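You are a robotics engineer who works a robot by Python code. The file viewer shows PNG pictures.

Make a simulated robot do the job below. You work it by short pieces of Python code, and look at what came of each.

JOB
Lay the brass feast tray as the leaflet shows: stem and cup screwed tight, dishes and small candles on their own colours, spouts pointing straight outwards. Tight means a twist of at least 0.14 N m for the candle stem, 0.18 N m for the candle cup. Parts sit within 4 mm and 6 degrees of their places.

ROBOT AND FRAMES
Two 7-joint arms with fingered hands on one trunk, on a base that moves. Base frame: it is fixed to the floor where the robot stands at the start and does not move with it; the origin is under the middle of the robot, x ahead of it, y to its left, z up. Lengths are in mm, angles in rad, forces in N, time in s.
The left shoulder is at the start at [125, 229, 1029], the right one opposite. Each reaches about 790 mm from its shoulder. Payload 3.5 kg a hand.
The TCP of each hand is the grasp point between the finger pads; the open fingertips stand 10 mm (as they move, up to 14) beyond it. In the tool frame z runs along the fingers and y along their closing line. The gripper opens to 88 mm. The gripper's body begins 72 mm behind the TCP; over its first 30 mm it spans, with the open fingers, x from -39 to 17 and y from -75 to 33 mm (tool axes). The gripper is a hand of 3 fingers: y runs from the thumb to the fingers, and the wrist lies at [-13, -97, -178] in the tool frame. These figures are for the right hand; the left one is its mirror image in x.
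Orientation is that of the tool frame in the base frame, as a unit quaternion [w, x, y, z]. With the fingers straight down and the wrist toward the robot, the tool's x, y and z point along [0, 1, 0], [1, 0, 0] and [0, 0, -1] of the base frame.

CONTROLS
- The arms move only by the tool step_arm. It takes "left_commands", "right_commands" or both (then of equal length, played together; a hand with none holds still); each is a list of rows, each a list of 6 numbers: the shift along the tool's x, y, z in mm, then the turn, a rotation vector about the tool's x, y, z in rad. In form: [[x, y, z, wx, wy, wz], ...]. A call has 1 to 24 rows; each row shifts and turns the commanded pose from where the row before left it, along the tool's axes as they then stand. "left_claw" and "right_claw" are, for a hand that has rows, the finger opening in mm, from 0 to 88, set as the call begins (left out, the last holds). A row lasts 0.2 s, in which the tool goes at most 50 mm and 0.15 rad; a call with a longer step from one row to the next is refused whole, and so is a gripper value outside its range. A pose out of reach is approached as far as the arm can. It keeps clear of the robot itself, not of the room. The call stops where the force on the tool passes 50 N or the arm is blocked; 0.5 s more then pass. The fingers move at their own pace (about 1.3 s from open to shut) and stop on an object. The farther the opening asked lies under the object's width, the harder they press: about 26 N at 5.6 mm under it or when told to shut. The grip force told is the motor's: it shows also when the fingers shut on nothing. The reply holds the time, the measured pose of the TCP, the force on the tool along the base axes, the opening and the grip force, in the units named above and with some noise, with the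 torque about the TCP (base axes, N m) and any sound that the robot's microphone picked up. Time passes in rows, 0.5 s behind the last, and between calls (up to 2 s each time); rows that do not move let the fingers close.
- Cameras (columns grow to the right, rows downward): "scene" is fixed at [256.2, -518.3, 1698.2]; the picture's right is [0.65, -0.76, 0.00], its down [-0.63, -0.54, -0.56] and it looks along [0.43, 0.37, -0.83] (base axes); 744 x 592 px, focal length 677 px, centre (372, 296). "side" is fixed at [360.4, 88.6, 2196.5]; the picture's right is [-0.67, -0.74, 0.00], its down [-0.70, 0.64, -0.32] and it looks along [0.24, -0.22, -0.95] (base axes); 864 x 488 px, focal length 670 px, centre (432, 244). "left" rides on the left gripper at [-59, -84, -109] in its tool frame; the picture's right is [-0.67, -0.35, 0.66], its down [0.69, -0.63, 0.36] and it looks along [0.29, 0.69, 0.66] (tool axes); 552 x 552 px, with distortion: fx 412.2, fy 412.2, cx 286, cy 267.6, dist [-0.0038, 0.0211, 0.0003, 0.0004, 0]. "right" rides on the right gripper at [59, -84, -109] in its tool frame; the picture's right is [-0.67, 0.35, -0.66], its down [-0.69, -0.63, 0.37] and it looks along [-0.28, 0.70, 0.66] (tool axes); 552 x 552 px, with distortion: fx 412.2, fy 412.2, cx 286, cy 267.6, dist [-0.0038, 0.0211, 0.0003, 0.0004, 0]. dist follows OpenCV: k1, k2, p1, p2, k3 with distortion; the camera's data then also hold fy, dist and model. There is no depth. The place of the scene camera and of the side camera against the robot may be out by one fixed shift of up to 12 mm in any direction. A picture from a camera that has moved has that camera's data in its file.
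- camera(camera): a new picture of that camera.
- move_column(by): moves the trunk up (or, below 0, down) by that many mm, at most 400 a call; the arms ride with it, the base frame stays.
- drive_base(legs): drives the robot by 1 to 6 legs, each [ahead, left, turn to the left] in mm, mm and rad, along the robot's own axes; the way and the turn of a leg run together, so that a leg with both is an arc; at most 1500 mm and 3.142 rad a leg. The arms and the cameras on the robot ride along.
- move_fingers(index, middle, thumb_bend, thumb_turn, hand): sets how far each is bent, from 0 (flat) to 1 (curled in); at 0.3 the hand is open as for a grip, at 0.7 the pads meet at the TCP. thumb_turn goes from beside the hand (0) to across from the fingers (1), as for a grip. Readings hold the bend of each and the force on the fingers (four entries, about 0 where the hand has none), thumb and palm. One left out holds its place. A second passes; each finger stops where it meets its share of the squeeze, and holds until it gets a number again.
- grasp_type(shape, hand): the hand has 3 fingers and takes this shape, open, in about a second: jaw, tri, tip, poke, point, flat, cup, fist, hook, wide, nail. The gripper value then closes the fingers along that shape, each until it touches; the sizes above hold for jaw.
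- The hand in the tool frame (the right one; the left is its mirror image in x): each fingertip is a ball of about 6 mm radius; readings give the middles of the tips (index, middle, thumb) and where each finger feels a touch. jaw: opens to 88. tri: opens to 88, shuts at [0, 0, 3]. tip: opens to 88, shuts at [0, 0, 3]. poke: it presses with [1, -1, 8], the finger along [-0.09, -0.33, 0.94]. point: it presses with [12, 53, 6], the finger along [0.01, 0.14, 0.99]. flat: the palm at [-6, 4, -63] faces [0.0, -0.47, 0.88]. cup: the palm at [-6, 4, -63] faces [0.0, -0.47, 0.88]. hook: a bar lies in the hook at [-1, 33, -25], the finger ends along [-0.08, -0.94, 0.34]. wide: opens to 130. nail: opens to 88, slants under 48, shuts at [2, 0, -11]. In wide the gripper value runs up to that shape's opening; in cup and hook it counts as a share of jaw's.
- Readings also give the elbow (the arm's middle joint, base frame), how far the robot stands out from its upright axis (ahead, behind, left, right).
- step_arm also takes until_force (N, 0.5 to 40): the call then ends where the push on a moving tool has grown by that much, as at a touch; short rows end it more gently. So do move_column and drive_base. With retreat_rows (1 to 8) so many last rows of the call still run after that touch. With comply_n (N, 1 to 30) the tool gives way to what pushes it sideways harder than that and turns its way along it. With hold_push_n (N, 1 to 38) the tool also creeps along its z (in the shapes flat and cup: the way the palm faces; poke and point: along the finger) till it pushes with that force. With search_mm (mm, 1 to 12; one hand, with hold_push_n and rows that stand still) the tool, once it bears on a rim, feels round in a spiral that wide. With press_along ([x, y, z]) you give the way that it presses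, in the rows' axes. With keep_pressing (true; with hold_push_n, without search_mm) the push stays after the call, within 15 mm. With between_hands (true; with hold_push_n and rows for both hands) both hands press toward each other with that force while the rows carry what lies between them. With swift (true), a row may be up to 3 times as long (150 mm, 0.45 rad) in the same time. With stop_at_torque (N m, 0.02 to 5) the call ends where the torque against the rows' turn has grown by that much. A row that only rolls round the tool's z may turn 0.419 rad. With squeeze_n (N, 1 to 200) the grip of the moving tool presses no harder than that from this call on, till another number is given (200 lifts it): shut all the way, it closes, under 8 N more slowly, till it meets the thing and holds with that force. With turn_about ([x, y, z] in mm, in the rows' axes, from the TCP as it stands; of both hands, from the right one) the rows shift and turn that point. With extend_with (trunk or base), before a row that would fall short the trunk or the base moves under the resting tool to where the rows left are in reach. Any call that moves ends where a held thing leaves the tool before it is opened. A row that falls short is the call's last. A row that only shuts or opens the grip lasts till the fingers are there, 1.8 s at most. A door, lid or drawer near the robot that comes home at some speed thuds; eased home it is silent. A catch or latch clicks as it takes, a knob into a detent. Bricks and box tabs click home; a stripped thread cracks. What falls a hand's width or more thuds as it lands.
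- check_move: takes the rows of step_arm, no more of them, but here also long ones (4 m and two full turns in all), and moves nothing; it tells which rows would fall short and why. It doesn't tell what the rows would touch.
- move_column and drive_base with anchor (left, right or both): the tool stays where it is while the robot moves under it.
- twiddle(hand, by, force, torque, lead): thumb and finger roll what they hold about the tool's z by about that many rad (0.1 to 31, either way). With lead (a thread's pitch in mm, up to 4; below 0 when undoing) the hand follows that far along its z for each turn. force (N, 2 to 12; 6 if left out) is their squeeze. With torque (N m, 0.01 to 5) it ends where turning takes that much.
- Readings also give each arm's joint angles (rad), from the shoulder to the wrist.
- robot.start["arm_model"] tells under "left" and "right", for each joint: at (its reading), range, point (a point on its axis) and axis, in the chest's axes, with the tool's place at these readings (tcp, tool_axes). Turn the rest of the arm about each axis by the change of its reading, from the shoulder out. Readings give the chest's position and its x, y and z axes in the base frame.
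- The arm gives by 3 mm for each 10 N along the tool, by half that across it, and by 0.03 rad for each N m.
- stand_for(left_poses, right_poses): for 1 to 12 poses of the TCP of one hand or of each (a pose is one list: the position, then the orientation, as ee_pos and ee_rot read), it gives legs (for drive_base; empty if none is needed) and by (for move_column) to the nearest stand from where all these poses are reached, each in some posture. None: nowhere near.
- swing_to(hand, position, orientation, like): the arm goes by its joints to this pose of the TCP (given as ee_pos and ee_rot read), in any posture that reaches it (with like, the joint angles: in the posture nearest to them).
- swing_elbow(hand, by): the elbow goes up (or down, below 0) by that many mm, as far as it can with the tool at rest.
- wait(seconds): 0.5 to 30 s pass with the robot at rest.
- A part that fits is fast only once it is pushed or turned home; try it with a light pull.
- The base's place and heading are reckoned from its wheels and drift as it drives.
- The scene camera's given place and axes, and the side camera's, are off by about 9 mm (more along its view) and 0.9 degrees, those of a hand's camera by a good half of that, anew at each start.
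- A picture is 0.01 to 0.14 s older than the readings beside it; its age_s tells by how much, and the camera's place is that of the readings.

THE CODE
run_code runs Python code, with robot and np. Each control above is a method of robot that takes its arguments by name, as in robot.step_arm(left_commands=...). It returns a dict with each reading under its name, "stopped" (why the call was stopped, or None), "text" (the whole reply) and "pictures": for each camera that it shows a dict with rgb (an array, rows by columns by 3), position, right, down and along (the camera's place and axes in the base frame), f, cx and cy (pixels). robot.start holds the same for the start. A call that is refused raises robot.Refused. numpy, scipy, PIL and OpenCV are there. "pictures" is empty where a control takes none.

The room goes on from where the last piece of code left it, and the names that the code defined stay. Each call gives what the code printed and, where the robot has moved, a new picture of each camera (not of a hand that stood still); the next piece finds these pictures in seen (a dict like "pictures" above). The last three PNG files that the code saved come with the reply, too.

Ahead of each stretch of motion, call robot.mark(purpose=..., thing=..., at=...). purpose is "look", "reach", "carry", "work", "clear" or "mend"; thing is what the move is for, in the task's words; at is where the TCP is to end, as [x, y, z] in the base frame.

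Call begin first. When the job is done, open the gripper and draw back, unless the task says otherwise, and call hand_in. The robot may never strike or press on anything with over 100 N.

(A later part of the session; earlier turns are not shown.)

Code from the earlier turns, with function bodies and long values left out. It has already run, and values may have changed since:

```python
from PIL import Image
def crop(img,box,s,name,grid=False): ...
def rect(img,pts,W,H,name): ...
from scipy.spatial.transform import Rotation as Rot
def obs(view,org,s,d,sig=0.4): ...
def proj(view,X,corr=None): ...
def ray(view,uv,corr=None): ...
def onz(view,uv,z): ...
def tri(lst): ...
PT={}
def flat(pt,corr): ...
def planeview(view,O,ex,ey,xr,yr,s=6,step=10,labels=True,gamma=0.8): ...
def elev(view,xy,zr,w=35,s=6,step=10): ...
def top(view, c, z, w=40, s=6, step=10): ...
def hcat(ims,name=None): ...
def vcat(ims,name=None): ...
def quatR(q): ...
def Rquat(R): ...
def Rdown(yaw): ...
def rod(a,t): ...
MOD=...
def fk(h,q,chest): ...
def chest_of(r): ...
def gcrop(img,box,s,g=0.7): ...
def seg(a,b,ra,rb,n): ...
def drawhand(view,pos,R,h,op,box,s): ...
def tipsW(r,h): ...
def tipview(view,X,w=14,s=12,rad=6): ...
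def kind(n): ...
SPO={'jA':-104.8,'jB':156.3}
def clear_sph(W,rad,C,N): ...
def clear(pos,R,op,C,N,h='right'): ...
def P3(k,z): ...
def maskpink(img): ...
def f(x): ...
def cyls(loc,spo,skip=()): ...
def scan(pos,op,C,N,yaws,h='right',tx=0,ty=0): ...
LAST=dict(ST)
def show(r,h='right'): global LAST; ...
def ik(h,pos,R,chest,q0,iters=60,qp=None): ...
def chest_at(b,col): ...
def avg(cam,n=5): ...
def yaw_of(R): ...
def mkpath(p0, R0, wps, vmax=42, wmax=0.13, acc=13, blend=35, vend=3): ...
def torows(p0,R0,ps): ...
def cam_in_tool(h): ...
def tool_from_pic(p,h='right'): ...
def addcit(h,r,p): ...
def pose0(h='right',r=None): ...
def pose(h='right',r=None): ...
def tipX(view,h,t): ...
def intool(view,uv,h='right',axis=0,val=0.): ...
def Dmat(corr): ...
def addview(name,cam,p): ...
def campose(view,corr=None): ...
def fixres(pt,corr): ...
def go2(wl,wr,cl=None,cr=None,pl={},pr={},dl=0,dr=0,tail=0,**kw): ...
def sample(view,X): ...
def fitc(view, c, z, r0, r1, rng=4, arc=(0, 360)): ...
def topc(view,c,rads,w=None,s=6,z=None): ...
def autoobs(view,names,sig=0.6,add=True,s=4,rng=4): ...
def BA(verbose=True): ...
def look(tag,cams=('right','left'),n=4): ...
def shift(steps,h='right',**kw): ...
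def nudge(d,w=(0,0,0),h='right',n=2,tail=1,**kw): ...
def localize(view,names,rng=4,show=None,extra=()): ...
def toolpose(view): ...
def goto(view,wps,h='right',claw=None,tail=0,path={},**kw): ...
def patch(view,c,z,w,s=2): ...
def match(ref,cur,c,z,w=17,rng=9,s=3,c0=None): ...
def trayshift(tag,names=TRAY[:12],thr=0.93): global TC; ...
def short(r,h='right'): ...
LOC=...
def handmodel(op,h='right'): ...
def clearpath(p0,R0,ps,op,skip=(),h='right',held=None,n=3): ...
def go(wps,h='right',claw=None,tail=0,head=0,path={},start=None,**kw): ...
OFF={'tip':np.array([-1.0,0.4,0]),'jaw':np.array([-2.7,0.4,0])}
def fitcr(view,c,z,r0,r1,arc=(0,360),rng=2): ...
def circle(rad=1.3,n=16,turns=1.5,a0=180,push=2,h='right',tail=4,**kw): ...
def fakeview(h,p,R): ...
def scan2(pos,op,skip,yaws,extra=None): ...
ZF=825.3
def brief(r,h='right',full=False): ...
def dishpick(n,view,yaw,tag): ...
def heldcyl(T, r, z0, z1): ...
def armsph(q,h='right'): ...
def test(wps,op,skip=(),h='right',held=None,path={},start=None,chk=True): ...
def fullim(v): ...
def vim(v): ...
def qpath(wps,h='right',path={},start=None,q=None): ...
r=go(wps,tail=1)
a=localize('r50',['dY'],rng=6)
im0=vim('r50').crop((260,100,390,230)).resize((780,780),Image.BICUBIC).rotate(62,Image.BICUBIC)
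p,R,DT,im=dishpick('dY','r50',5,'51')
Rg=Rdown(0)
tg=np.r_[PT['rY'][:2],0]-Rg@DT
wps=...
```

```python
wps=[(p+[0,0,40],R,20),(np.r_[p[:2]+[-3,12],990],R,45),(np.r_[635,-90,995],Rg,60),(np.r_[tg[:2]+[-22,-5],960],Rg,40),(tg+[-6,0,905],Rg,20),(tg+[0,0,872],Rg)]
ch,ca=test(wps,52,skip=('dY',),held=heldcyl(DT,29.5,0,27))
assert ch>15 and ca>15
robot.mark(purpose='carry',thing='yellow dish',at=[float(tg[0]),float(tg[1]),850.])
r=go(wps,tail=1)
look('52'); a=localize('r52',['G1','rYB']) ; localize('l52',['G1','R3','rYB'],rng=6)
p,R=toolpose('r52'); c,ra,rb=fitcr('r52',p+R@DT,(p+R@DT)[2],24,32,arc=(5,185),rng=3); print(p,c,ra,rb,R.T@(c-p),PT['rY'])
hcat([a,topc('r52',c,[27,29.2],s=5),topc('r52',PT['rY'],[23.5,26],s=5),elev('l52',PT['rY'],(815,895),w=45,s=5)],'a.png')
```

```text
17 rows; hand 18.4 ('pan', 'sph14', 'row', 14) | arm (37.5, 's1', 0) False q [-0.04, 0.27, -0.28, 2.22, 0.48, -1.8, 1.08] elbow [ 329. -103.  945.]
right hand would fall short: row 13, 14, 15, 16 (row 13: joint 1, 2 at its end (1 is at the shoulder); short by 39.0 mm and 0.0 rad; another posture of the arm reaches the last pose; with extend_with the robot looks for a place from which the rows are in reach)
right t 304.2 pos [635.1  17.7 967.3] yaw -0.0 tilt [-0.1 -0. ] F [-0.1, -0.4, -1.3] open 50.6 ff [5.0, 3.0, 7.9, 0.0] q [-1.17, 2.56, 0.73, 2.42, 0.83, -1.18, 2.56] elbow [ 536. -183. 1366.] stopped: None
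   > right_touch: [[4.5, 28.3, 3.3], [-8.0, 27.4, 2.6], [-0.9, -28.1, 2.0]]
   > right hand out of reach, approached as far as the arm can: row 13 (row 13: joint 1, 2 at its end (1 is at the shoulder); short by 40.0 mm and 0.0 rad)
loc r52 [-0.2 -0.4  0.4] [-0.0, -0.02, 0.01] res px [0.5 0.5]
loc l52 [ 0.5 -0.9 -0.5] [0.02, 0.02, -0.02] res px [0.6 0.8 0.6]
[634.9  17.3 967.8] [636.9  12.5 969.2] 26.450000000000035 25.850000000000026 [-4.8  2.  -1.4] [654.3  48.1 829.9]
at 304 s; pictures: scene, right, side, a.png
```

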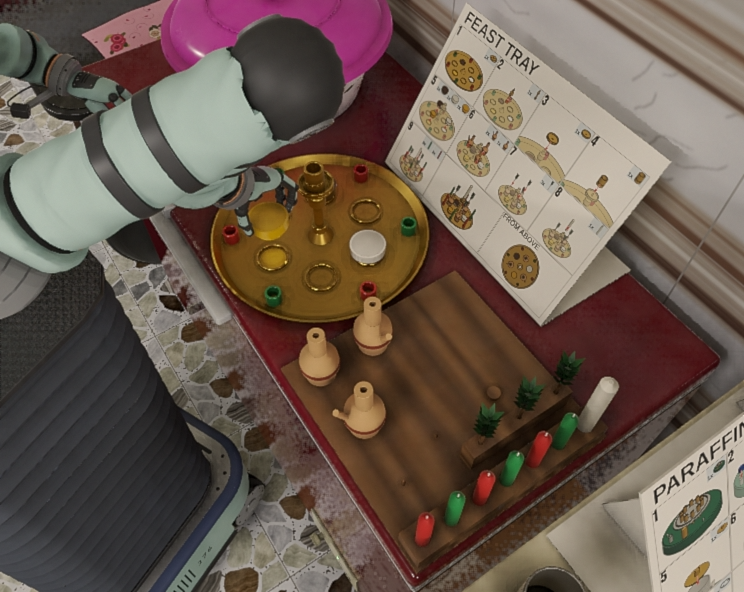

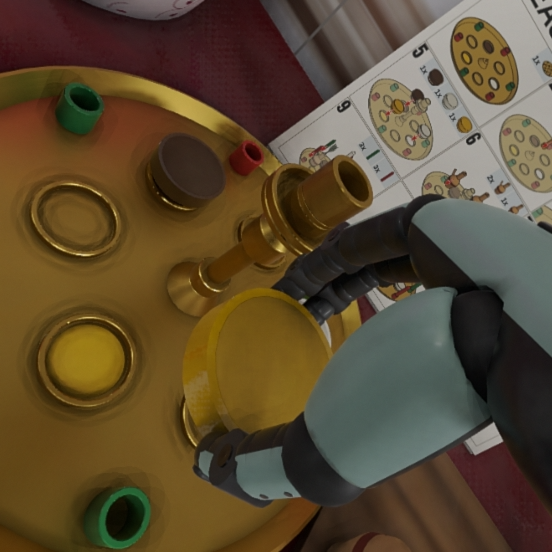

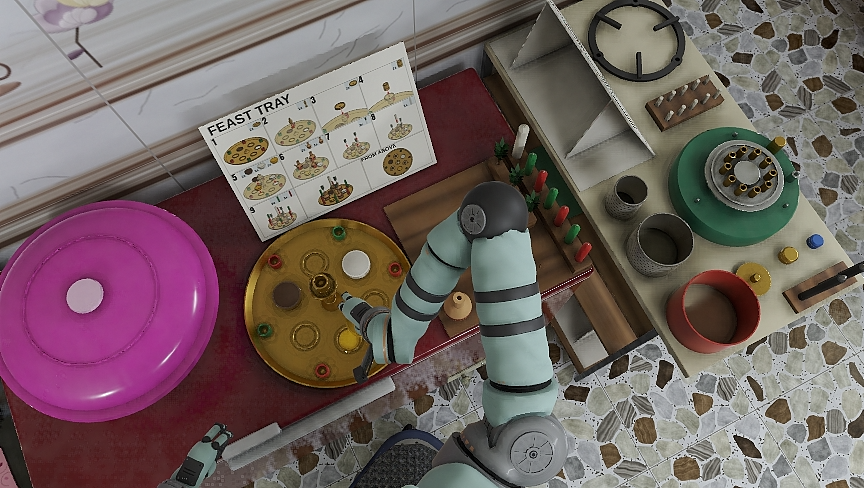

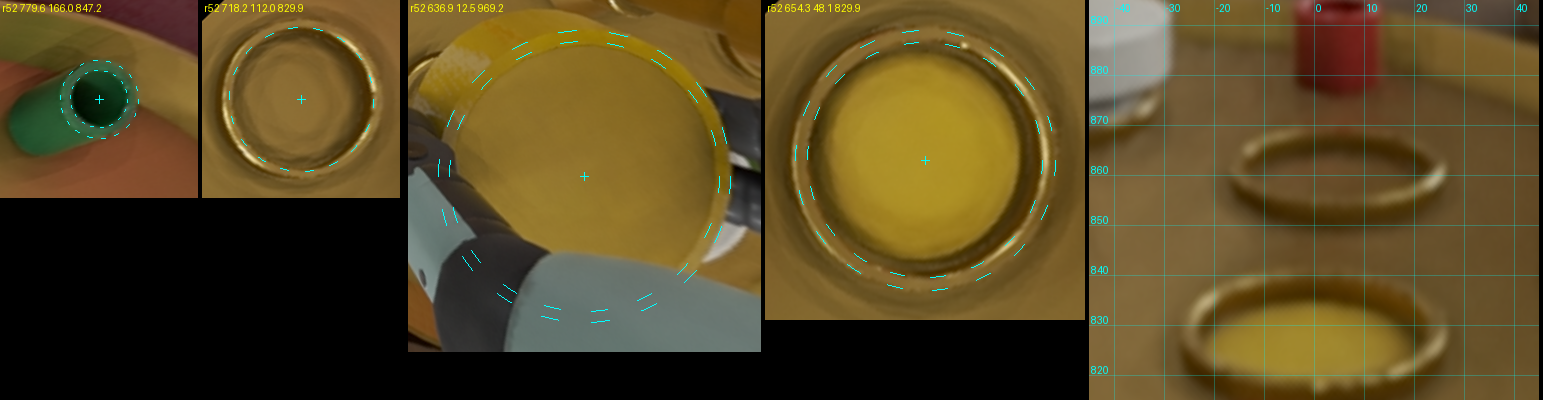

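```python
def test(wps,op,skip=(),h='right',held=None,path={},start=None,chk=True):
    p0,R0=start or pose(h); ps=mkpath(p0,R0,wps,**path); rows=torows(p0,R0,ps)
    q=np.array(LAST[h+'_joint angles']); C,N=cyls(LOC,SPO,skip); w=(1e9,); okk=True
    for i,(p,R) in enumerate(ps):
        q,ok=ik(h,p,R,chest_of(LAST),q); okk&=ok; S=armsph(q,h); c=clear_sph(S[:,:3],S[:,3],C,N)
        if c[0]<w[0]: w=(round(float(c[0]),1),c[1],i)
    c=clearpath(p0,R0,ps,op,skip,h,held)
    print(len(rows),'rows; hand',float(c[0]),c[1:],'| arm',w,okk,'q',q.round(2).tolist(),'elbow',fk(h,q,chest_of(LAST))[2][3].round())
    good=True
    if chk:
        if len(rows)>24: rows=torows(p0,R0,ps[1::2]+[ps[-1]])
        t=robot.check_move(**{h+'_commands':rows})['text'].split('\nright fingertips')[0]; print(t); good='every row is in reach' in t
    return (c[0] if good else -999),w[0]
DT=R.T@(c-p); Rg=Rdown(0); tg=np.r_[PT['rY'][:2],0]-Rg@DT; tg[2]=0
for y in (0,-15,-30,15,30):
    Rg=Rdown(y); tg=np.r_[PT['rY'][:2],0]-Rg@DT; tg[2]=0
    wps=[(tg+[-6,0,915],Rg,20),(tg+[0,0,850],Rg)]; print(y); test(wps,52,skip=('dY',),held=heldcyl(DT,29.5,0,27))
```

```text
0
7 rows; hand 17.0 ('pan', 'sph14', 'row', 3) | arm (151.8, 'jP', 6) False q [-1.12, 2.54, 0.5, 2.3, 0.45, -0.71, 2.55] elbow [ 526. -192. 1370.]
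right hand would fall short: row 1, 2, 3, 4, 5, 6 (row 1: joint 1, 2 at its end (1 is at the shoulder); short by 7.0 mm and 0.0 rad; another posture of the arm reaches the last pose; with extend_with the robot looks for a place from which the rows are in reach)
-15
8 rows; hand 18.4 ('pan', 'sph14', 'row', 3) | arm (161.1, 'jP', 7) False q [-1.12, 2.54, 0.54, 2.31, 0.67, -0.8, 2.66] elbow [ 527. -192. 1371.]
right hand would fall short: row 1, 2, 3, 4, 5, 6, 7 (row 1: joint 1, 2 at its end (1 is at the shoulder); short by 5.0 mm and 0.017 rad; another posture of the arm reaches the last pose; with extend_with the robot looks for a place from which the rows are in reach)
-30
10 rows; hand 16.3 ('pan', 'sph3', 'row', 6) | arm (159.1, 'cup', 9) False q [-1.12, 2.54, 0.62, 2.27, 1.0, -0.82, 2.64] elbow [ 527. -190. 1372.]
right hand would fall short: row 2, 3, 4, 5, 6, 7, 8, 9 (row 2: joint 1, 2 at its end (1 is at the shoulder); short by 7.0 mm and 0.052 rad; another posture of the arm reaches the last pose; with extend_with the robot looks for a place from which the rows are in reach)
15
8 rows; hand 19.8 ('pan', 'sph14', 'row', 3) | arm (144.0, 'jP', 7) False q [-1.12, 2.54, 0.47, 2.28, 0.23, -0.6, 2.45] elbow [ 526. -193. 1370.]
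right hand would fall short: row 1, 2, 3, 4, 5, 6, 7 (row 1: joint 1, 2 at its end (1 is at the shoulder); short by 4.0 mm and 0.017 rad; another posture of the arm reaches the last pose; with extend_with the robot looks for a place from which the rows are in reach)
30
10 rows; hand 25.3 ('pan', 'sph14', 'row', 5) | arm (138.9, 'jP', 9) False q [-1.12, 2.54, 0.44, 2.25, -0.02, -0.48, 2.39] elbow [ 526. -194. 1370.]
right hand would fall short: row 2, 3, 4, 5, 6, 7, 8, 9 (row 2: joint 1, 2 at its end (1 is at the shoulder); short by 7.0 mm and 0.052 rad; another posture of the arm reaches the last pose; with extend_with the robot looks for a place from which the rows are in reach)
at 304 s; pictures: scene, side
```

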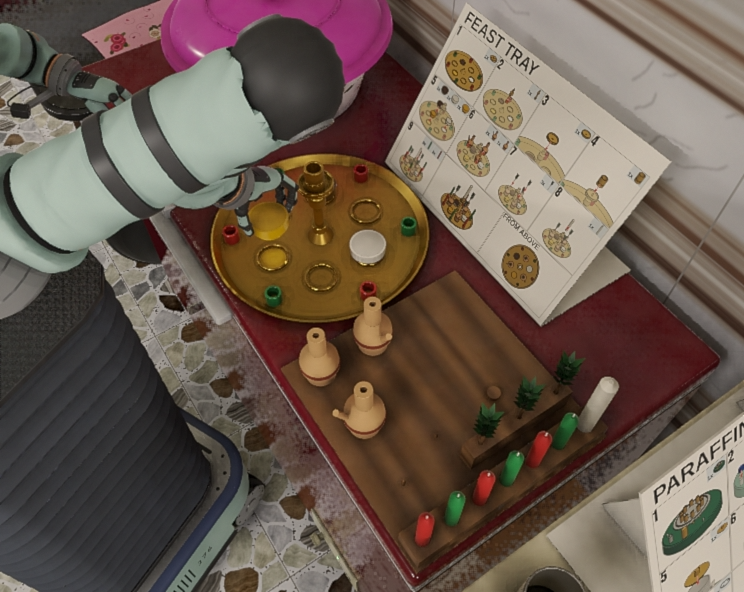

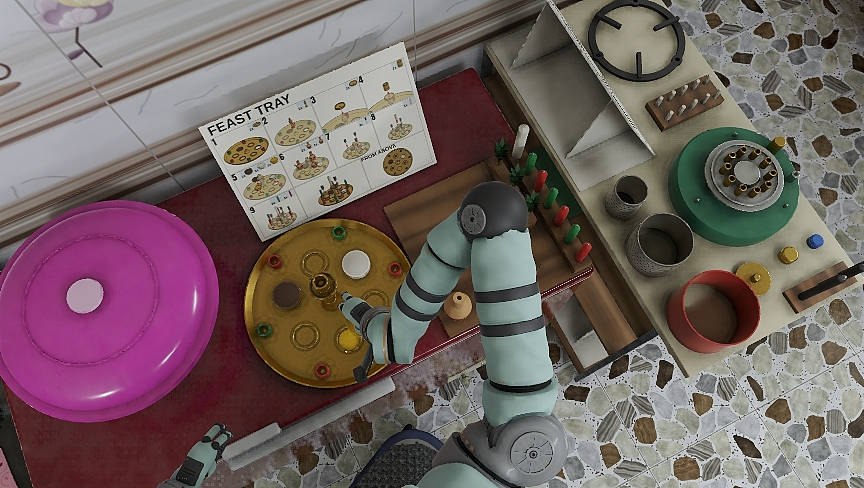

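```python
def selfmotion(q,h='right',sgn=-1,n=200,step=0.04,every=8):
    ch=chest_of(LAST); p0,R0,pts,axs=fk(h,q,ch); q=np.array(q,float); prev=None; lo,hi=MOD[h]['rng'].T; out=[]
    for i in range(n):
        p,Rc,pts,axs=fk(h,q,ch); J=np.vstack([np.cross(axs,p-pts).T/200,axs.T]); nv=np.linalg.svd(J)[2][-1]
        if prev is None:
            if (fk(h,q+1e-3*nv,ch)[2][3][2]-pts[3][2])*sgn<0: nv=-nv
        elif nv@prev<0: nv=-nv
        prev=nv; q=q+step*nv
        for _ in range(4):
            p,Rc,pts,axs=fk(h,q,ch); e=np.r_[(p0-p)/200,Rot.from_matrix(R0@Rc.T).as_rotvec()]; J=np.vstack([np.cross(axs,p-pts).T/200,axs.T]); q=q+np.linalg.pinv(J)@e
        out.append(q.copy())
        if i%every==0:
            S=armsph(q,h); C,N=cyls(LOC,SPO,()); c=clear_sph(S[:,:3],S[:,3],C,N)
            print(i,q.round(2).tolist(),pts[3].round(),'LIM' if ((q<lo)|(q>hi)).any() else '',round(c[0]),c[1])
    return out
o=selfmotion(LAST['right_joint angles'],n=150,every=6)
```

```text
0 [-1.19, 2.55, 0.75, 2.42, 0.83, -1.19, 2.55] [ 534. -187. 1363.] LIM 189 cup
6 [-1.33, 2.48, 0.9, 2.42, 0.87, -1.26, 2.46] [ 528. -207. 1343.] LIM 189 cup
12 [-1.48, 2.43, 1.06, 2.41, 0.89, -1.31, 2.39] [ 521. -222. 1324.] LIM 189 cup
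18 [-1.63, 2.4, 1.22, 2.41, 0.9, -1.36, 2.33] [ 514. -234. 1306.] LIM 189 cup
24 [-1.79, 2.38, 1.38, 2.4, 0.91, -1.41, 2.27] [ 507. -244. 1289.] LIM 189 cup
30 [-1.96, 2.37, 1.54, 2.4, 0.91, -1.45, 2.22] [ 500. -252. 1273.] LIM 189 cup
36 [-2.12, 2.38, 1.71, 2.4, 0.92, -1.5, 2.17] [ 492. -258. 1256.] LIM 189 cup
42 [-2.28, 2.39, 1.87, 2.4, 0.92, -1.54, 2.12] [ 483. -263. 1238.] LIM 189 cup
48 [-2.44, 2.42, 2.03, 2.41, 0.92, -1.59, 2.06] [ 474. -267. 1219.] LIM 189 cup
54 [-2.59, 2.46, 2.19, 2.41, 0.91, -1.64, 2.0] [ 462. -269. 1197.] LIM 181 jP
60 [-2.73, 2.53, 2.35, 2.42, 0.91, -1.69, 1.92] [ 448. -268. 1172.] LIM 171 jP
66 [-2.87, 2.61, 2.49, 2.43, 0.91, -1.75, 1.84] [ 431. -263. 1144.] LIM 157 jP
72 [-2.98, 2.73, 2.63, 2.43, 0.91, -1.82, 1.74] [ 412. -252. 1112.] LIM 142 jP
78 [-3.07, 2.86, 2.74, 2.44, 0.89, -1.89, 1.62] [ 391. -233. 1080.] LIM 128 jP
84 [-3.13, 3.01, 2.84, 2.44, 0.87, -1.95, 1.49] [ 370. -207. 1049.] LIM 118 jP
90 [-3.18, 3.17, 2.93, 2.45, 0.84, -2.0, 1.35] [ 350. -174. 1022.] LIM 117 jP
96 [-3.21, 3.33, 3.0, 2.45, 0.79, -2.04, 1.2] [ 334. -136. 1001.] LIM 124 jP
102 [-3.23, 3.48, 3.07, 2.45, 0.74, -2.06, 1.05] [321. -94. 986.] LIM 137 jP
108 [-3.23, 3.64, 3.14, 2.45, 0.68, -2.06, 0.89] [312. -51. 978.] LIM 153 jP
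114 [-3.23, 3.79, 3.2, 2.45, 0.61, -2.05, 0.73] [306.  -8. 977.] LIM 170 jP
120 [-3.21, 3.93, 3.27, 2.45, 0.54, -2.03, 0.56] [304.  33. 981.] LIM 183 jP
126 [-3.18, 4.07, 3.34, 2.45, 0.47, -1.99, 0.4] [306.  72. 990.] LIM 190 cup
132 [-3.14, 4.2, 3.43, 2.44, 0.4, -1.95, 0.25] [ 310.  107. 1004.] LIM 190 cup
138 [-3.07, 4.31, 3.53, 2.44, 0.33, -1.9, 0.1] [ 316.  138. 1020.] LIM 190 cup
144 [-2.98, 4.42, 3.65, 2.43, 0.27, -1.85, -0.04] [ 324.  164. 1039.] LIM 191 cup
at 304 s; pictures: none, as the robot has not moved
```

```python
p,R=pose()
for y in (45,60,75,90):
    Rg=Rdown(y); tg=np.r_[PT['rY'][:2],0]-Rg@DT; tg[2]=0
    wps=[(p+[5,5,-5],Rdown(y*.8),30),(tg+[-3,0,915],Rg,20),(tg+[0,0,850],Rg)]; print(y); test(wps,52,skip=('dY',),held=heldcyl(DT,29.5,0,27))
```

```text
45
12 rows; hand 27.9 ('G3', 'sph30', 'row', 11) | arm (134.5, 'jP', 11) False q [-1.12, 2.54, 0.43, 2.22, -0.32, -0.36, 2.39] elbow [ 526. -194. 1369.]
right hand would fall short: row 8, 9, 10, 11 (row 8: joint 1, 2 at its end (1 is at the shoulder); short by 25.0 mm and 0.07 rad; another posture of the arm reaches the last pose; with extend_with the robot looks for a place from which the rows are in reach)
60
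14 rows; hand 27.0 ('G3', 'sph30', 'row', 13) | arm (134.8, 'jP', 13) False q [-1.12, 2.54, 0.42, 2.18, -0.77, -0.25, 2.55] elbow [ 526. -194. 1369.]
right hand would fall short: row 10, 11, 12, 13 (row 10: joint 1, 2 at its end (1 is at the shoulder); short by 21.0 mm and 0.07 rad; another posture of the arm reaches the last pose; with extend_with the robot looks for a place from which the rows are in reach)
75
16 rows; hand 30.3 ('G3', 'sph30', 'row', 15) | arm (136.6, 'jP', 15) False q [-1.12, 2.54, 0.42, 2.14, -1.44, -0.18, 2.97] elbow [ 526. -194. 1369.]
right hand would fall short: row 11, 12, 13, 14, 15 (row 11: joint 1 at its end (1 is at the shoulder); short by 7.0 mm and 0.052 rad; another posture of the arm reaches the last pose; with extend_with the robot looks for a place from which the rows are in reach)
90
18 rows; hand 22.2 ('pan', 'sph56', 'row', 17) | arm (136.0, 'cup', 13) False q [-1.12, 2.54, 0.44, 2.1, 0.71, 0.22, 0.4] elbow [ 526. -194. 1370.]
right hand would fall short: row 13, 14, 15, 16, 17 (row 13: joint 1, 2 at its end (1 is at the shoulder); short by 3.0 mm and 0.017 rad; another posture of the arm reaches the last pose; with extend_with the robot looks for a place from which the rows are in reach)
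at 304 s; pictures: scene, side
```

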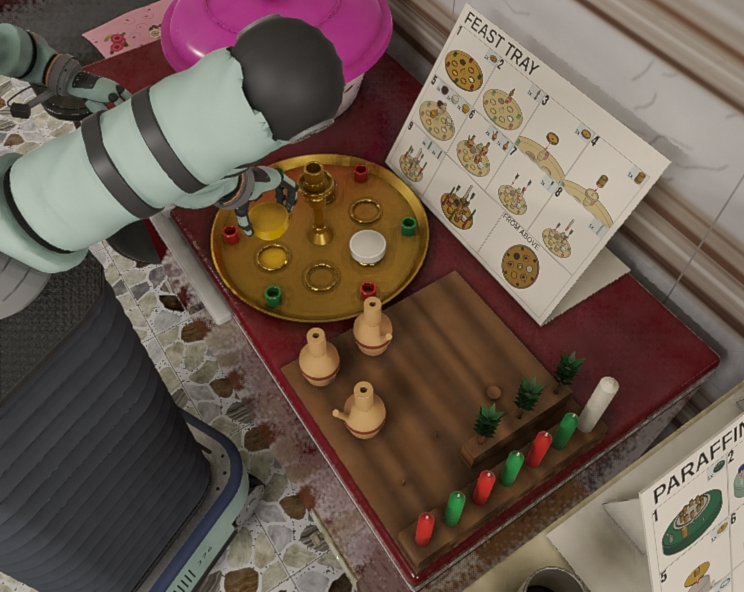

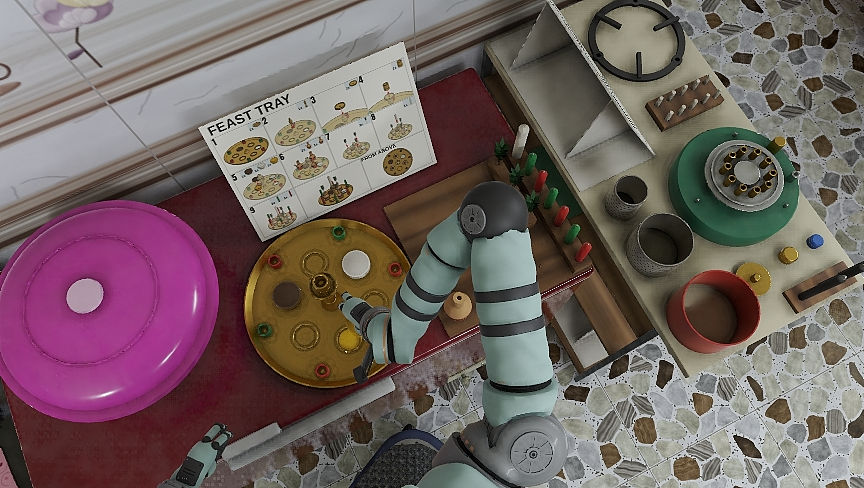

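```python
import io,contextlib
def follow(wps,q,start,h='right'):
    ps=mkpath(*start,wps,vmax=15,acc=15); okk=True
    for p_,R_ in ps: q,ok=ik(h,p_,R_,chest_of(LAST),q); okk&=ok
    return q,okk
q0=np.array(LAST['right_joint angles']); lo,hi=MOD['right']['rng'].T
for pos,y in [((635,17,985),45),((635,17,985),75),((635,-30,990),45),((635,-30,990),30),((635,-70,1000),30),((635,-70,1000),0),((635,-110,1000),0),((635,-110,1000),30),((635,-150,1000),0),((635,-190,1000),0),((600,-40,1000),45),((600,-80,1000),30)]:
    q,ok=follow([(np.array(pos,float),Rdown(y))],q0,(p,R))
    with contextlib.redirect_stdout(io.StringIO()): o=np.array(selfmotion(q,n=120,every=1000))
    bad=((o<lo)|(o>hi)).any(1); k=np.argmax(bad) if bad.any() else len(o)-1
    print(pos,y,ok,q.round(2).tolist(),fk('right',q,chest_of(LAST))[2][3].round(),'->',k,o[k].round(2).tolist(),fk('right',o[k],chest_of(LAST))[2][3].round())
```

```text
(635, 17, 985) 45 False [-0.95, 2.41, 0.45, 2.32, 0.29, -0.33, 1.78] [ 494. -218. 1389.] -> 17 [-1.16, 2.28, 0.72, 2.3, 0.7, -0.41, 1.33] [ 481. -248. 1359.]
(635, 17, 985) 75 False [-0.99, 2.43, 0.48, 2.13, -0.09, 0.22, 1.47] [ 500. -215. 1385.] -> 22 [-1.15, 2.32, 0.7, 2.12, -0.75, 0.28, 2.04] [ 489. -239. 1362.]
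(635, -30, 990) 45 False [-0.76, 2.29, 0.22, 2.3, 0.3, -0.18, 1.59] [ 461. -246. 1392.] -> 34 [-1.16, 2.09, 0.7, 2.28, 1.08, -0.35, 0.77] [ 436. -283. 1347.]
(635, -30, 990) 30 False [-0.83, 2.25, 0.32, 2.38, 0.48, -0.48, 1.77] [ 459. -252. 1383.] -> 17 [-1.17, 2.11, 0.72, 2.36, 0.75, -0.58, 1.44] [ 441. -280. 1348.]
(635, -70, 1000) 30 False [-0.42, 2.14, -0.09, 2.37, 0.66, -0.36, 1.42] [ 420. -276. 1383.] -> 97 [2.09, 1.95, -2.59, 2.41, 0.93, -0.56, 1.0] [ 394. -308. 1333.]
(635, -70, 1000) 0 False [-0.86, 2.12, 0.42, 2.46, 0.82, -0.97, 2.07] [ 437. -276. 1365.] -> 11 [-1.17, 2.05, 0.75, 2.44, 0.87, -1.03, 1.98] [ 427. -288. 1345.]
(635, -110, 1000) 0 False [-0.75, 1.83, 0.36, 2.43, 0.94, -0.98, 1.69] [ 377. -316. 1315.] -> 115 [0.88, -0.4, 1.36, 2.51, 0.72, -2.57, -0.12] [ 493.  125. 1039.]
(635, -110, 1000) 30 False [-0.12, 2.17, -0.48, 2.33, 0.58, -0.18, 1.34] [ 402. -276. 1395.] -> 86 [2.12, 2.13, -2.58, 2.33, 1.26, -0.58, 0.54] [ 348. -318. 1307.]
(635, -150, 1000) 0 False [-0.86, 1.63, 0.51, 2.36, 1.05, -0.96, 1.38] [ 329. -330. 1283.] -> 76 [0.36, -0.05, 0.94, 2.43, 1.46, -2.87, 0.72] [429. -12. 958.]
(635, -190, 1000) 0 False [-0.98, 1.54, 0.62, 2.27, 1.14, -0.87, 1.14] [ 301. -332. 1277.] -> 75 [0.36, 0.06, 1.03, 2.34, 1.58, -2.89, 0.71] [435. -45. 961.]
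(600, -40, 1000) 45 False [-0.42, 2.21, -0.12, 2.45, 0.44, -0.21, 1.4] [ 426. -265. 1396.] -> 106 [2.06, 1.96, -2.58, 2.48, 1.06, -0.49, 0.64] [ 391. -309. 1331.]
(600, -80, 1000) 30 False [-0.88, 1.67, 0.5, 2.44, 1.16, -0.71, 0.83] [ 338. -328. 1291.] -> 77 [0.07, 0.15, 0.65, 2.5, 2.03, -2.87, 0.87] [360. -87. 947.]
at 304 s; pictures: none, as the robot has not moved
```

```python
Rg=Rdown(0); tg=np.r_[PT['rY'][:2],0]-Rg@DT; tg[2]=0
for yb,xb in((-120,660),(-140,690),(-170,720)):
    wps=[(np.r_[640,-60,990],Rg,40),(np.r_[xb,yb,995],Rg,25),(np.r_[xb+15,yb+45,930],Rg,25),(np.r_[640,-20,912],Rg,30),(tg+[-4,-4,905],Rg,20),(tg+[0,0,850],Rg)]
    print(xb,yb); test(wps,52,skip=('dY',),held=heldcyl(DT,29.5,0,27))
```

```text
660 -120
14 rows; hand 15.7 ('pan', 'sph14', 'row', 9) | arm (130.2, 'jP', 6) False q [-1.12, 2.54, 0.5, 2.3, 0.45, -0.71, 2.55] elbow [ 526. -192. 1370.]
right hand would fall short: row 8, 9, 10, 11, 12, 13 (row 8: joint 1, 2 at its end (1 is at the shoulder); short by 12.0 mm and 0.0 rad; another posture of the arm reaches the last pose; with extend_with the robot looks for a place from which the rows are in reach)
690 -140
15 rows; hand 15.7 ('pan', 'sph14', 'row', 11) | arm (126.7, 'jP', 7) False q [-1.12, 2.54, 0.5, 2.3, 0.45, -0.71, 2.55] elbow [ 526. -192. 1370.]
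right hand would fall short: row 9, 10, 11, 12, 13, 14, 15 (row 9: joint 1, 2 at its end (1 is at the shoulder); short by 18.0 mm and 0.0 rad; another posture of the arm reaches the last pose; with extend_with the robot looks for a place from which the rows are in reach)
720 -170
17 rows; hand 15.7 ('pan', 'sph14', 'row', 13) | arm (124.9, 'jP', 8) False q [-1.12, 2.54, 0.5, 2.3, 0.45, -0.71, 2.55] elbow [ 526. -192. 1370.]
right hand would fall short: row 11, 12, 13, 14, 15, 16, 17 (row 11: joint 1, 2 at its end (1 is at the shoulder); short by 21.0 mm and 0.0 rad; another posture of the arm reaches the last pose; with extend_with the robot looks for a place from which the rows are in reach)
at 304 s; pictures: scene, side
```

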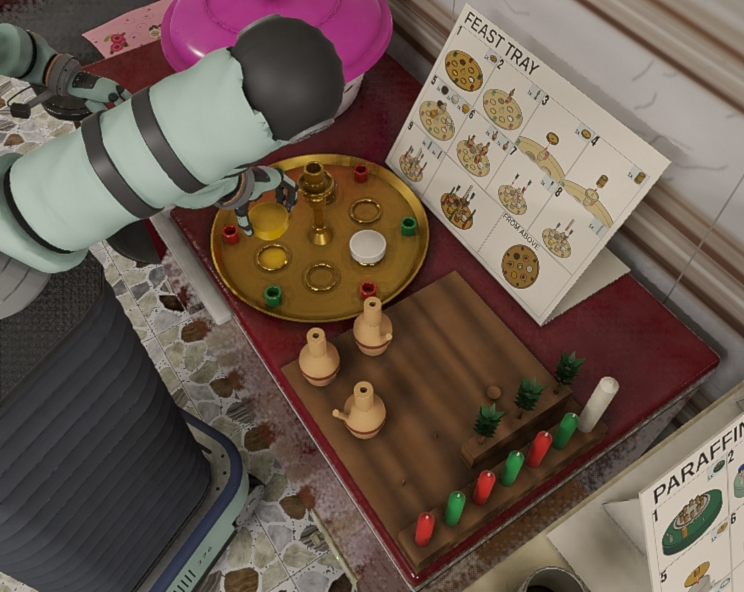

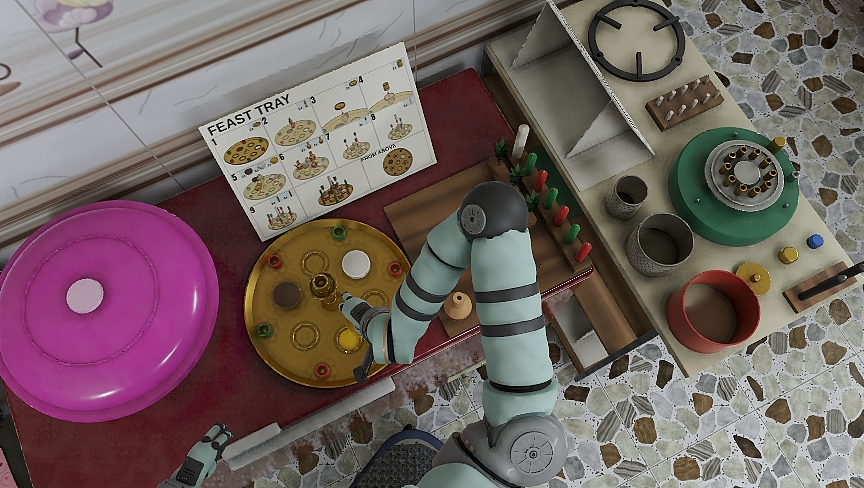

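```python
wps=[(np.r_[636,-50,985],Rg,40),(np.r_[640,-135,990],Rg)]
ch,ca=test(wps,52,skip=('dY',),held=heldcyl(DT,29.5,0,27)); assert ch>15 and ca>15
robot.mark(purpose='mend',thing='yellow dish',at=[640.,-135.,990.])
r=go(wps)
o=selfmotion(LAST['right_joint angles'],n=70,every=5)
```

```text
8 rows; hand 30.2 ('jA', 'held', 'row', 7) | arm (173.8, 'jP', 5) False q [-0.8, 1.75, 0.39, 2.36, 0.94, -0.92, 1.55] elbow [ 359. -323. 1301.]
every row is in reach
right t 306.2 pos [ 638.2 -137.2  989.4] yaw 0.0 tilt [-0.3 -0. ] F [-0.3, 0.6, -1.2] open 50.2 ff [4.8, 3.0, 7.7, 0.1] q [-0.76, 1.67, 0.39, 2.38, 1.0, -0.98, 1.48] elbow [ 346. -330. 1284.] stopped: None
   > right_touch: [[3.7, 27.6, 3.4], [-9.4, 27.9, 3.3], [0.3, -28.0, 1.7]]
0 [-0.73, 1.65, 0.37, 2.38, 1.01, -1.0, 1.47] [ 342. -330. 1276.]  176 jP
5 [-0.63, 1.56, 0.32, 2.39, 1.06, -1.09, 1.4] [ 332. -333. 1249.]  177 jP
10 [-0.54, 1.44, 0.29, 2.4, 1.12, -1.19, 1.33] [ 322. -332. 1216.]  177 jP
15 [-0.47, 1.32, 0.29, 2.4, 1.17, -1.31, 1.26] [ 313. -328. 1181.]  178 jP
20 [-0.41, 1.2, 0.3, 2.4, 1.21, -1.43, 1.2] [ 307. -318. 1145.]  178 jP
25 [-0.36, 1.07, 0.32, 2.41, 1.25, -1.56, 1.15] [ 303. -304. 1110.]  169 jB
30 [-0.3, 0.94, 0.35, 2.41, 1.28, -1.69, 1.1] [ 302. -285. 1076.]  155 jB
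35 [-0.25, 0.81, 0.38, 2.42, 1.3, -1.82, 1.05] [ 305. -262. 1044.]  141 jB
40 [-0.19, 0.69, 0.42, 2.42, 1.33, -1.95, 1.01] [ 310. -235. 1016.]  128 jBsp
45 [-0.14, 0.56, 0.46, 2.42, 1.35, -2.08, 0.97] [ 319. -205.  991.]  115 jBsp
50 [-0.07, 0.44, 0.51, 2.43, 1.36, -2.21, 0.93] [ 330. -172.  972.]  108 jP
55 [-0.01, 0.32, 0.57, 2.43, 1.37, -2.34, 0.88] [ 344. -138.  957.]  95 jP
60 [0.07, 0.21, 0.63, 2.43, 1.38, -2.46, 0.84] [ 360. -103.  948.]  85 jP
65 [0.15, 0.1, 0.71, 2.44, 1.38, -2.58, 0.78] [378. -67. 944.]  81 jP
at 306 s; pictures: scene, right, side
```

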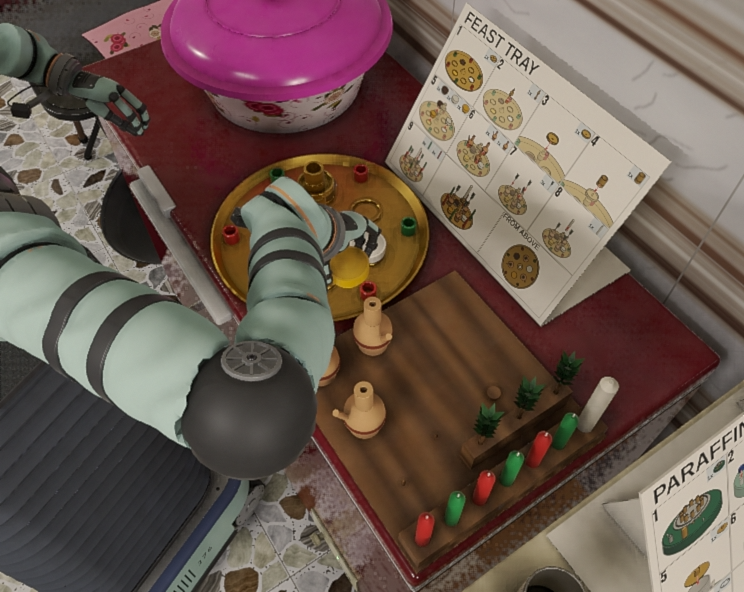

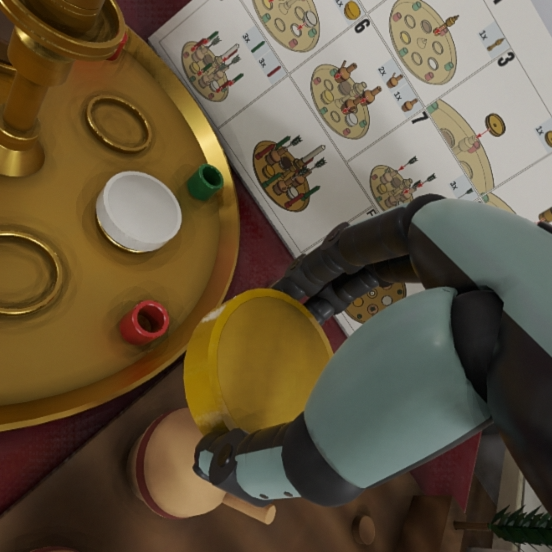

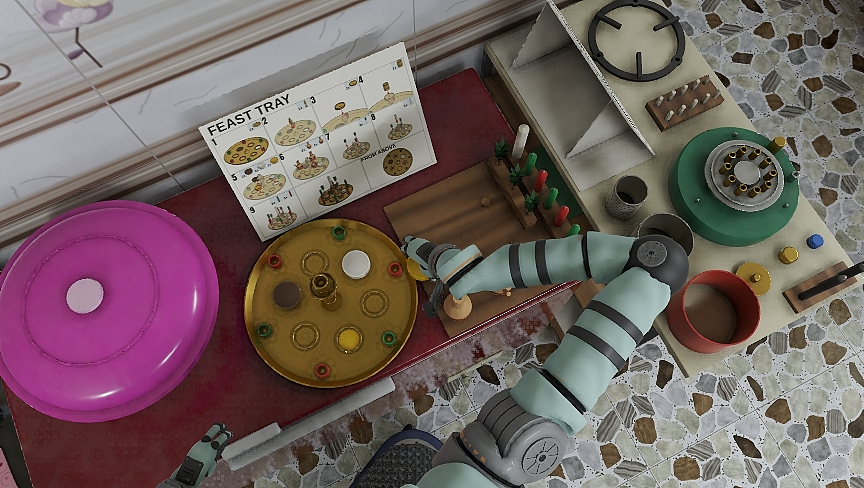

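```python
r=robot.swing_elbow(hand='right',by=-140); brief(r)
for y in (0,15,30):
    Rg=Rdown(y); tg=np.r_[PT['rY'][:2],0]-Rg@DT; tg[2]=0
    wps=[(np.r_[640,-70,965],Rg,40),(np.r_[632,15,925],Rg,30),(tg+[-3,-2,898],Rg,15),(tg+[0,0,850],Rg)]
    test(wps,52,skip=('dY',),held=heldcyl(DT,29.5,0,27))
```

```text
right t 307.3 pos [ 638.6 -136.7  989.5] yaw 0.1 tilt [-0.3 -0. ] F [-0.1, 0.0, -2.0] open 50.2 ff [4.8, 3.1, 7.7, 0.0] q [-0.42, 1.21, 0.3, 2.4, 1.21, -1.43, 1.21] elbow [ 309. -317. 1152.] stopped: None
   > right_touch: [[4.0, 27.5, 2.7], [-8.3, 28.1, 3.0], [0.4, -27.7, 2.1]]
10 rows; hand 18.2 ('pan', 'sph14', 'row', 6) | arm (50.0, 'jP', 9) True q [0.17, 0.76, -0.68, 2.18, 0.6, -1.69, 1.63] elbow [ 412. -209. 1013.]
every row is in reach
11 rows; hand 19.3 ('pan', 'sph14', 'row', 7) | arm (52.0, 'jP', 10) True q [0.1, 0.77, -0.57, 2.18, 0.63, -1.46, 1.22] elbow [ 393. -218. 1014.]
every row is in reach
12 rows; hand 24.5 ('pan', 'sph14', 'row', 8) | arm (48.8, 'jP', 11) True q [0.07, 0.81, -0.49, 2.15, 0.78, -1.28, 0.82] elbow [ 387. -228. 1020.]
every row is in reach
at 307 s; pictures: scene, side
```

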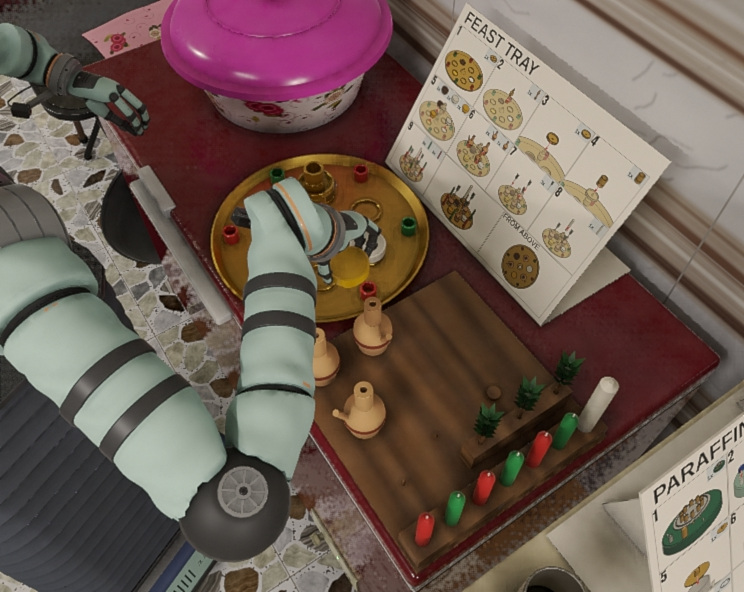

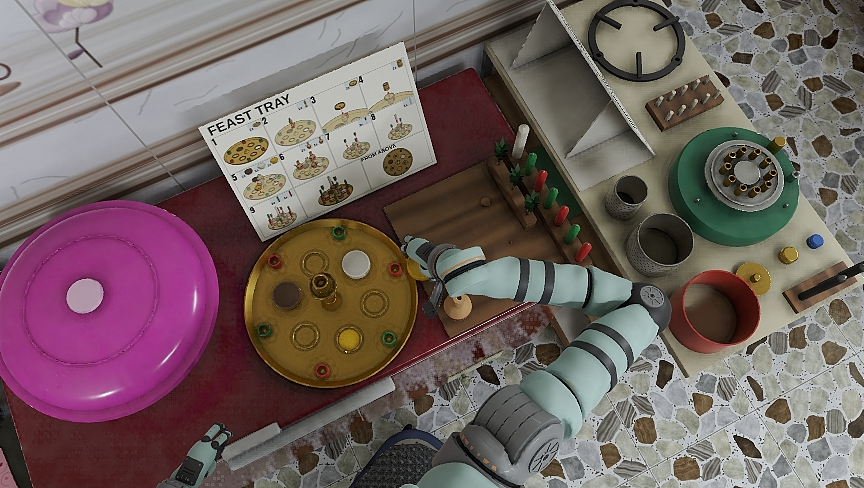

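```python
Rg=Rdown(20); tg=np.r_[PT['rY'][:2],0]-Rg@DT; tg[2]=0
wps=[(np.r_[640,-70,965],Rg,40),(np.r_[630,15,928],Rg,30),(tg+[-3,-2,900],Rg,15),(tg+[0,0,872],Rg)]
ch,ca=test(wps,52,skip=('dY',),held=heldcyl(DT,29.5,0,27)); assert ch>15 and ca>15
robot.mark(purpose='carry',thing='yellow dish',at=[float(tg[0]),float(tg[1]),850.])
r=go(wps,tail=1)
look('53'); a=localize('r53',['G1','rYB']) ; localize('l53',['G1','R3','rYB'],rng=6)
p,R=toolpose('r53'); c,ra,rb=fitcr('r53',p+R@DT,(p+R@DT)[2],24,32,arc=(25,205),rng=3); print(p,c,ra,rb,R.T@(c-p),PT['rY'])
hcat([a,topc('r53',c,[27,29.2],s=5),topc('r53',PT['rY'],[23.5,26],s=5),elev('l53',PT['rY'],(815,895),w=45,s=5)],'a.png')
```

```text
11 rows; hand 20.5 ('pan', 'sph14', 'row', 7) | arm (58.3, 'jP', 10) True q [0.1, 0.8, -0.51, 2.23, 0.74, -1.47, 1.12] elbow [ 397. -225. 1021.]
every row is in reach
right t 310.5 pos [650.8  52.4 872.5] yaw 19.9 tilt [0.4 0.1] F [-0.5, 0.3, -0.7] open 49.7 ff [4.8, 3.2, 7.9, 0.0] q [0.09, 0.8, -0.5, 2.25, 0.73, -1.48, 1.12] elbow [ 392. -226. 1019.] stopped: None
   > right_touch: [[4.3, 28.0, 3.0], [-9.2, 28.6, 4.1], [0.3, -28.1, 3.2]]
loc r53 [-0.9 -0.1  0.1] [0.0, 0.0, 0.04] res px [0.5 0.5]
loc l53 [ 1.3 -0.3 -0.5] [0.03, 0.01, 0.02] res px [0.4 0.9 0.7]
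[649.9  52.4 872.6] [654.3  47.4 874. ] 26.75000000000004 29.850000000000083 [-6.2  2.5 -1.4] [654.3  48.1 829.9]
at 311 s; pictures: scene, right, side, a.png
```

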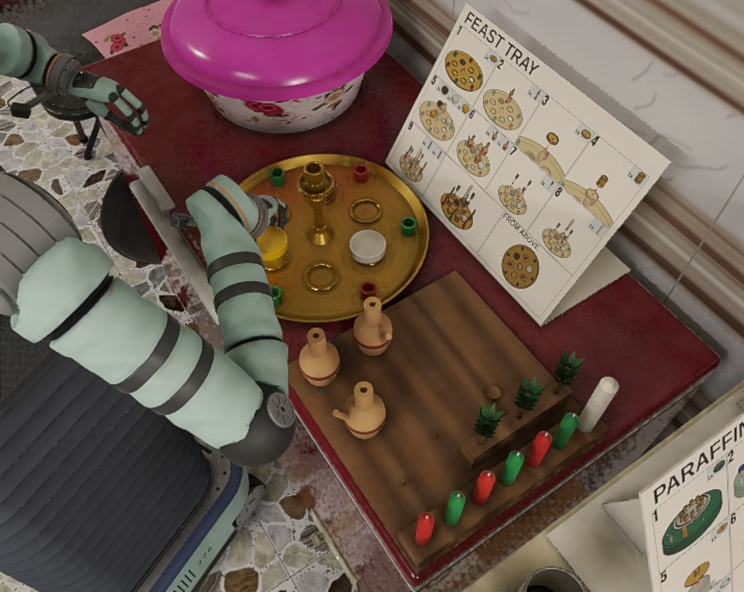

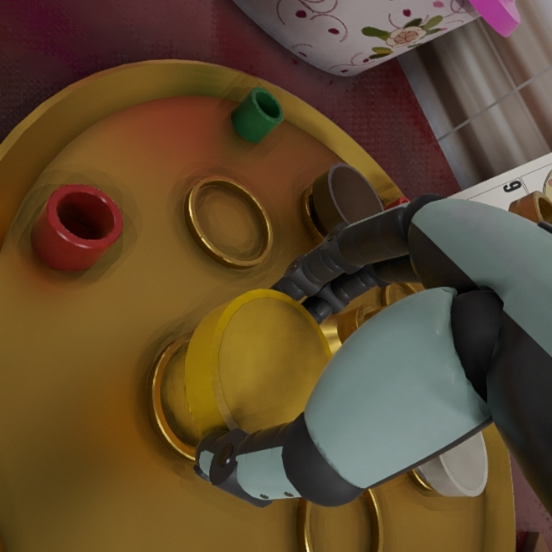

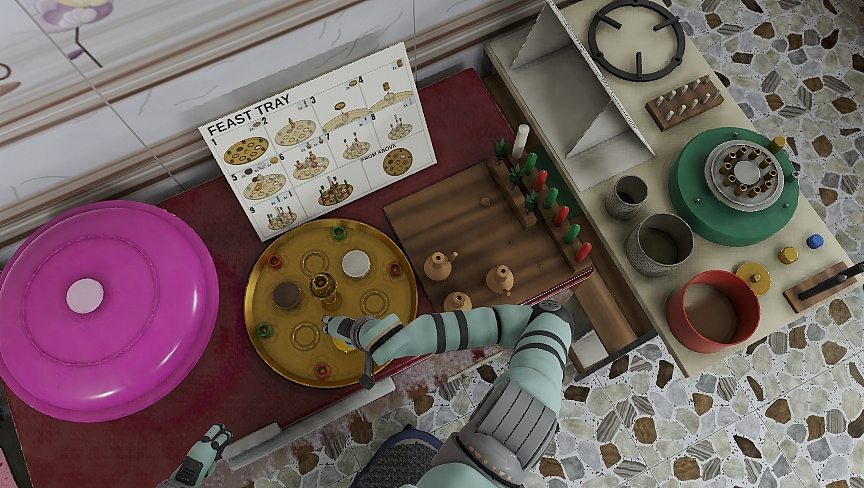

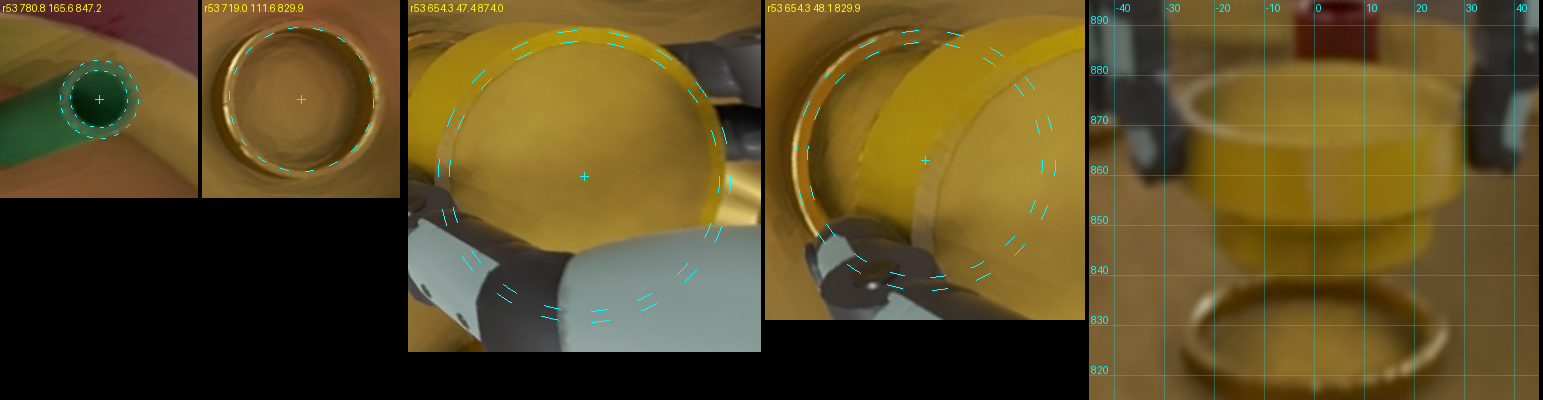

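```python
DT=R.T@(np.r_[653.3,48.1,874.]-p); d=np.array([1.0,0,0])
r=shift([d*.5+[0,0,-4],d*.5+[0,0,-5],[0,0,-5],[0,0,-3],[0,0,-2],[0,0,-1.5],[0,0,-1.5],[0,0,-1.5],[0,0,-1]],until_force=3)
look('54'); localize('r54',['G1','rYB','R3']); localize('l54',['G1','R3','rYB'],rng=6)
p,R=toolpose('r54'); print(p,p+R@DT)
hcat([vim('r54'),elev('l54',PT['rY'],(815,895),w=45,s=6)],'a.png')
```

```text
right t 312.4 pos [651.8  53.3 855.3] yaw 19.9 tilt [0.4 0.2] F [1.1, -0.8, 1.1] open 49.7 ff [5.4, 3.5, 7.7, 0.0] q [0.08, 0.78, -0.53, 2.2, 0.67, -1.41, 1.09] elbow [ 391. -219. 1013.] stopped: stopped in row 7 (right hand): the force on the tool changed by as much as was asked; the commanded pose now lies on the row's line, as far along as the tool got
   > right_touch: [[4.0, 29.1, 2.3], [-9.1, 29.1, 4.4], [-0.5, -28.1, 2.8]]
loc r54 [-0.5  1.4 -0.9] [0.03, 0.11, -0.03] res px [0.2 2.1 0.6]
loc l54 [ 1.3 -0.3 -0.6] [0.04, 0.01, 0.02] res px [0.4 0.9 0.7]
[651.1  54.7 854.2] [654.4  50.4 855.6]
at 312 s; pictures: scene, right, side, a.png
```

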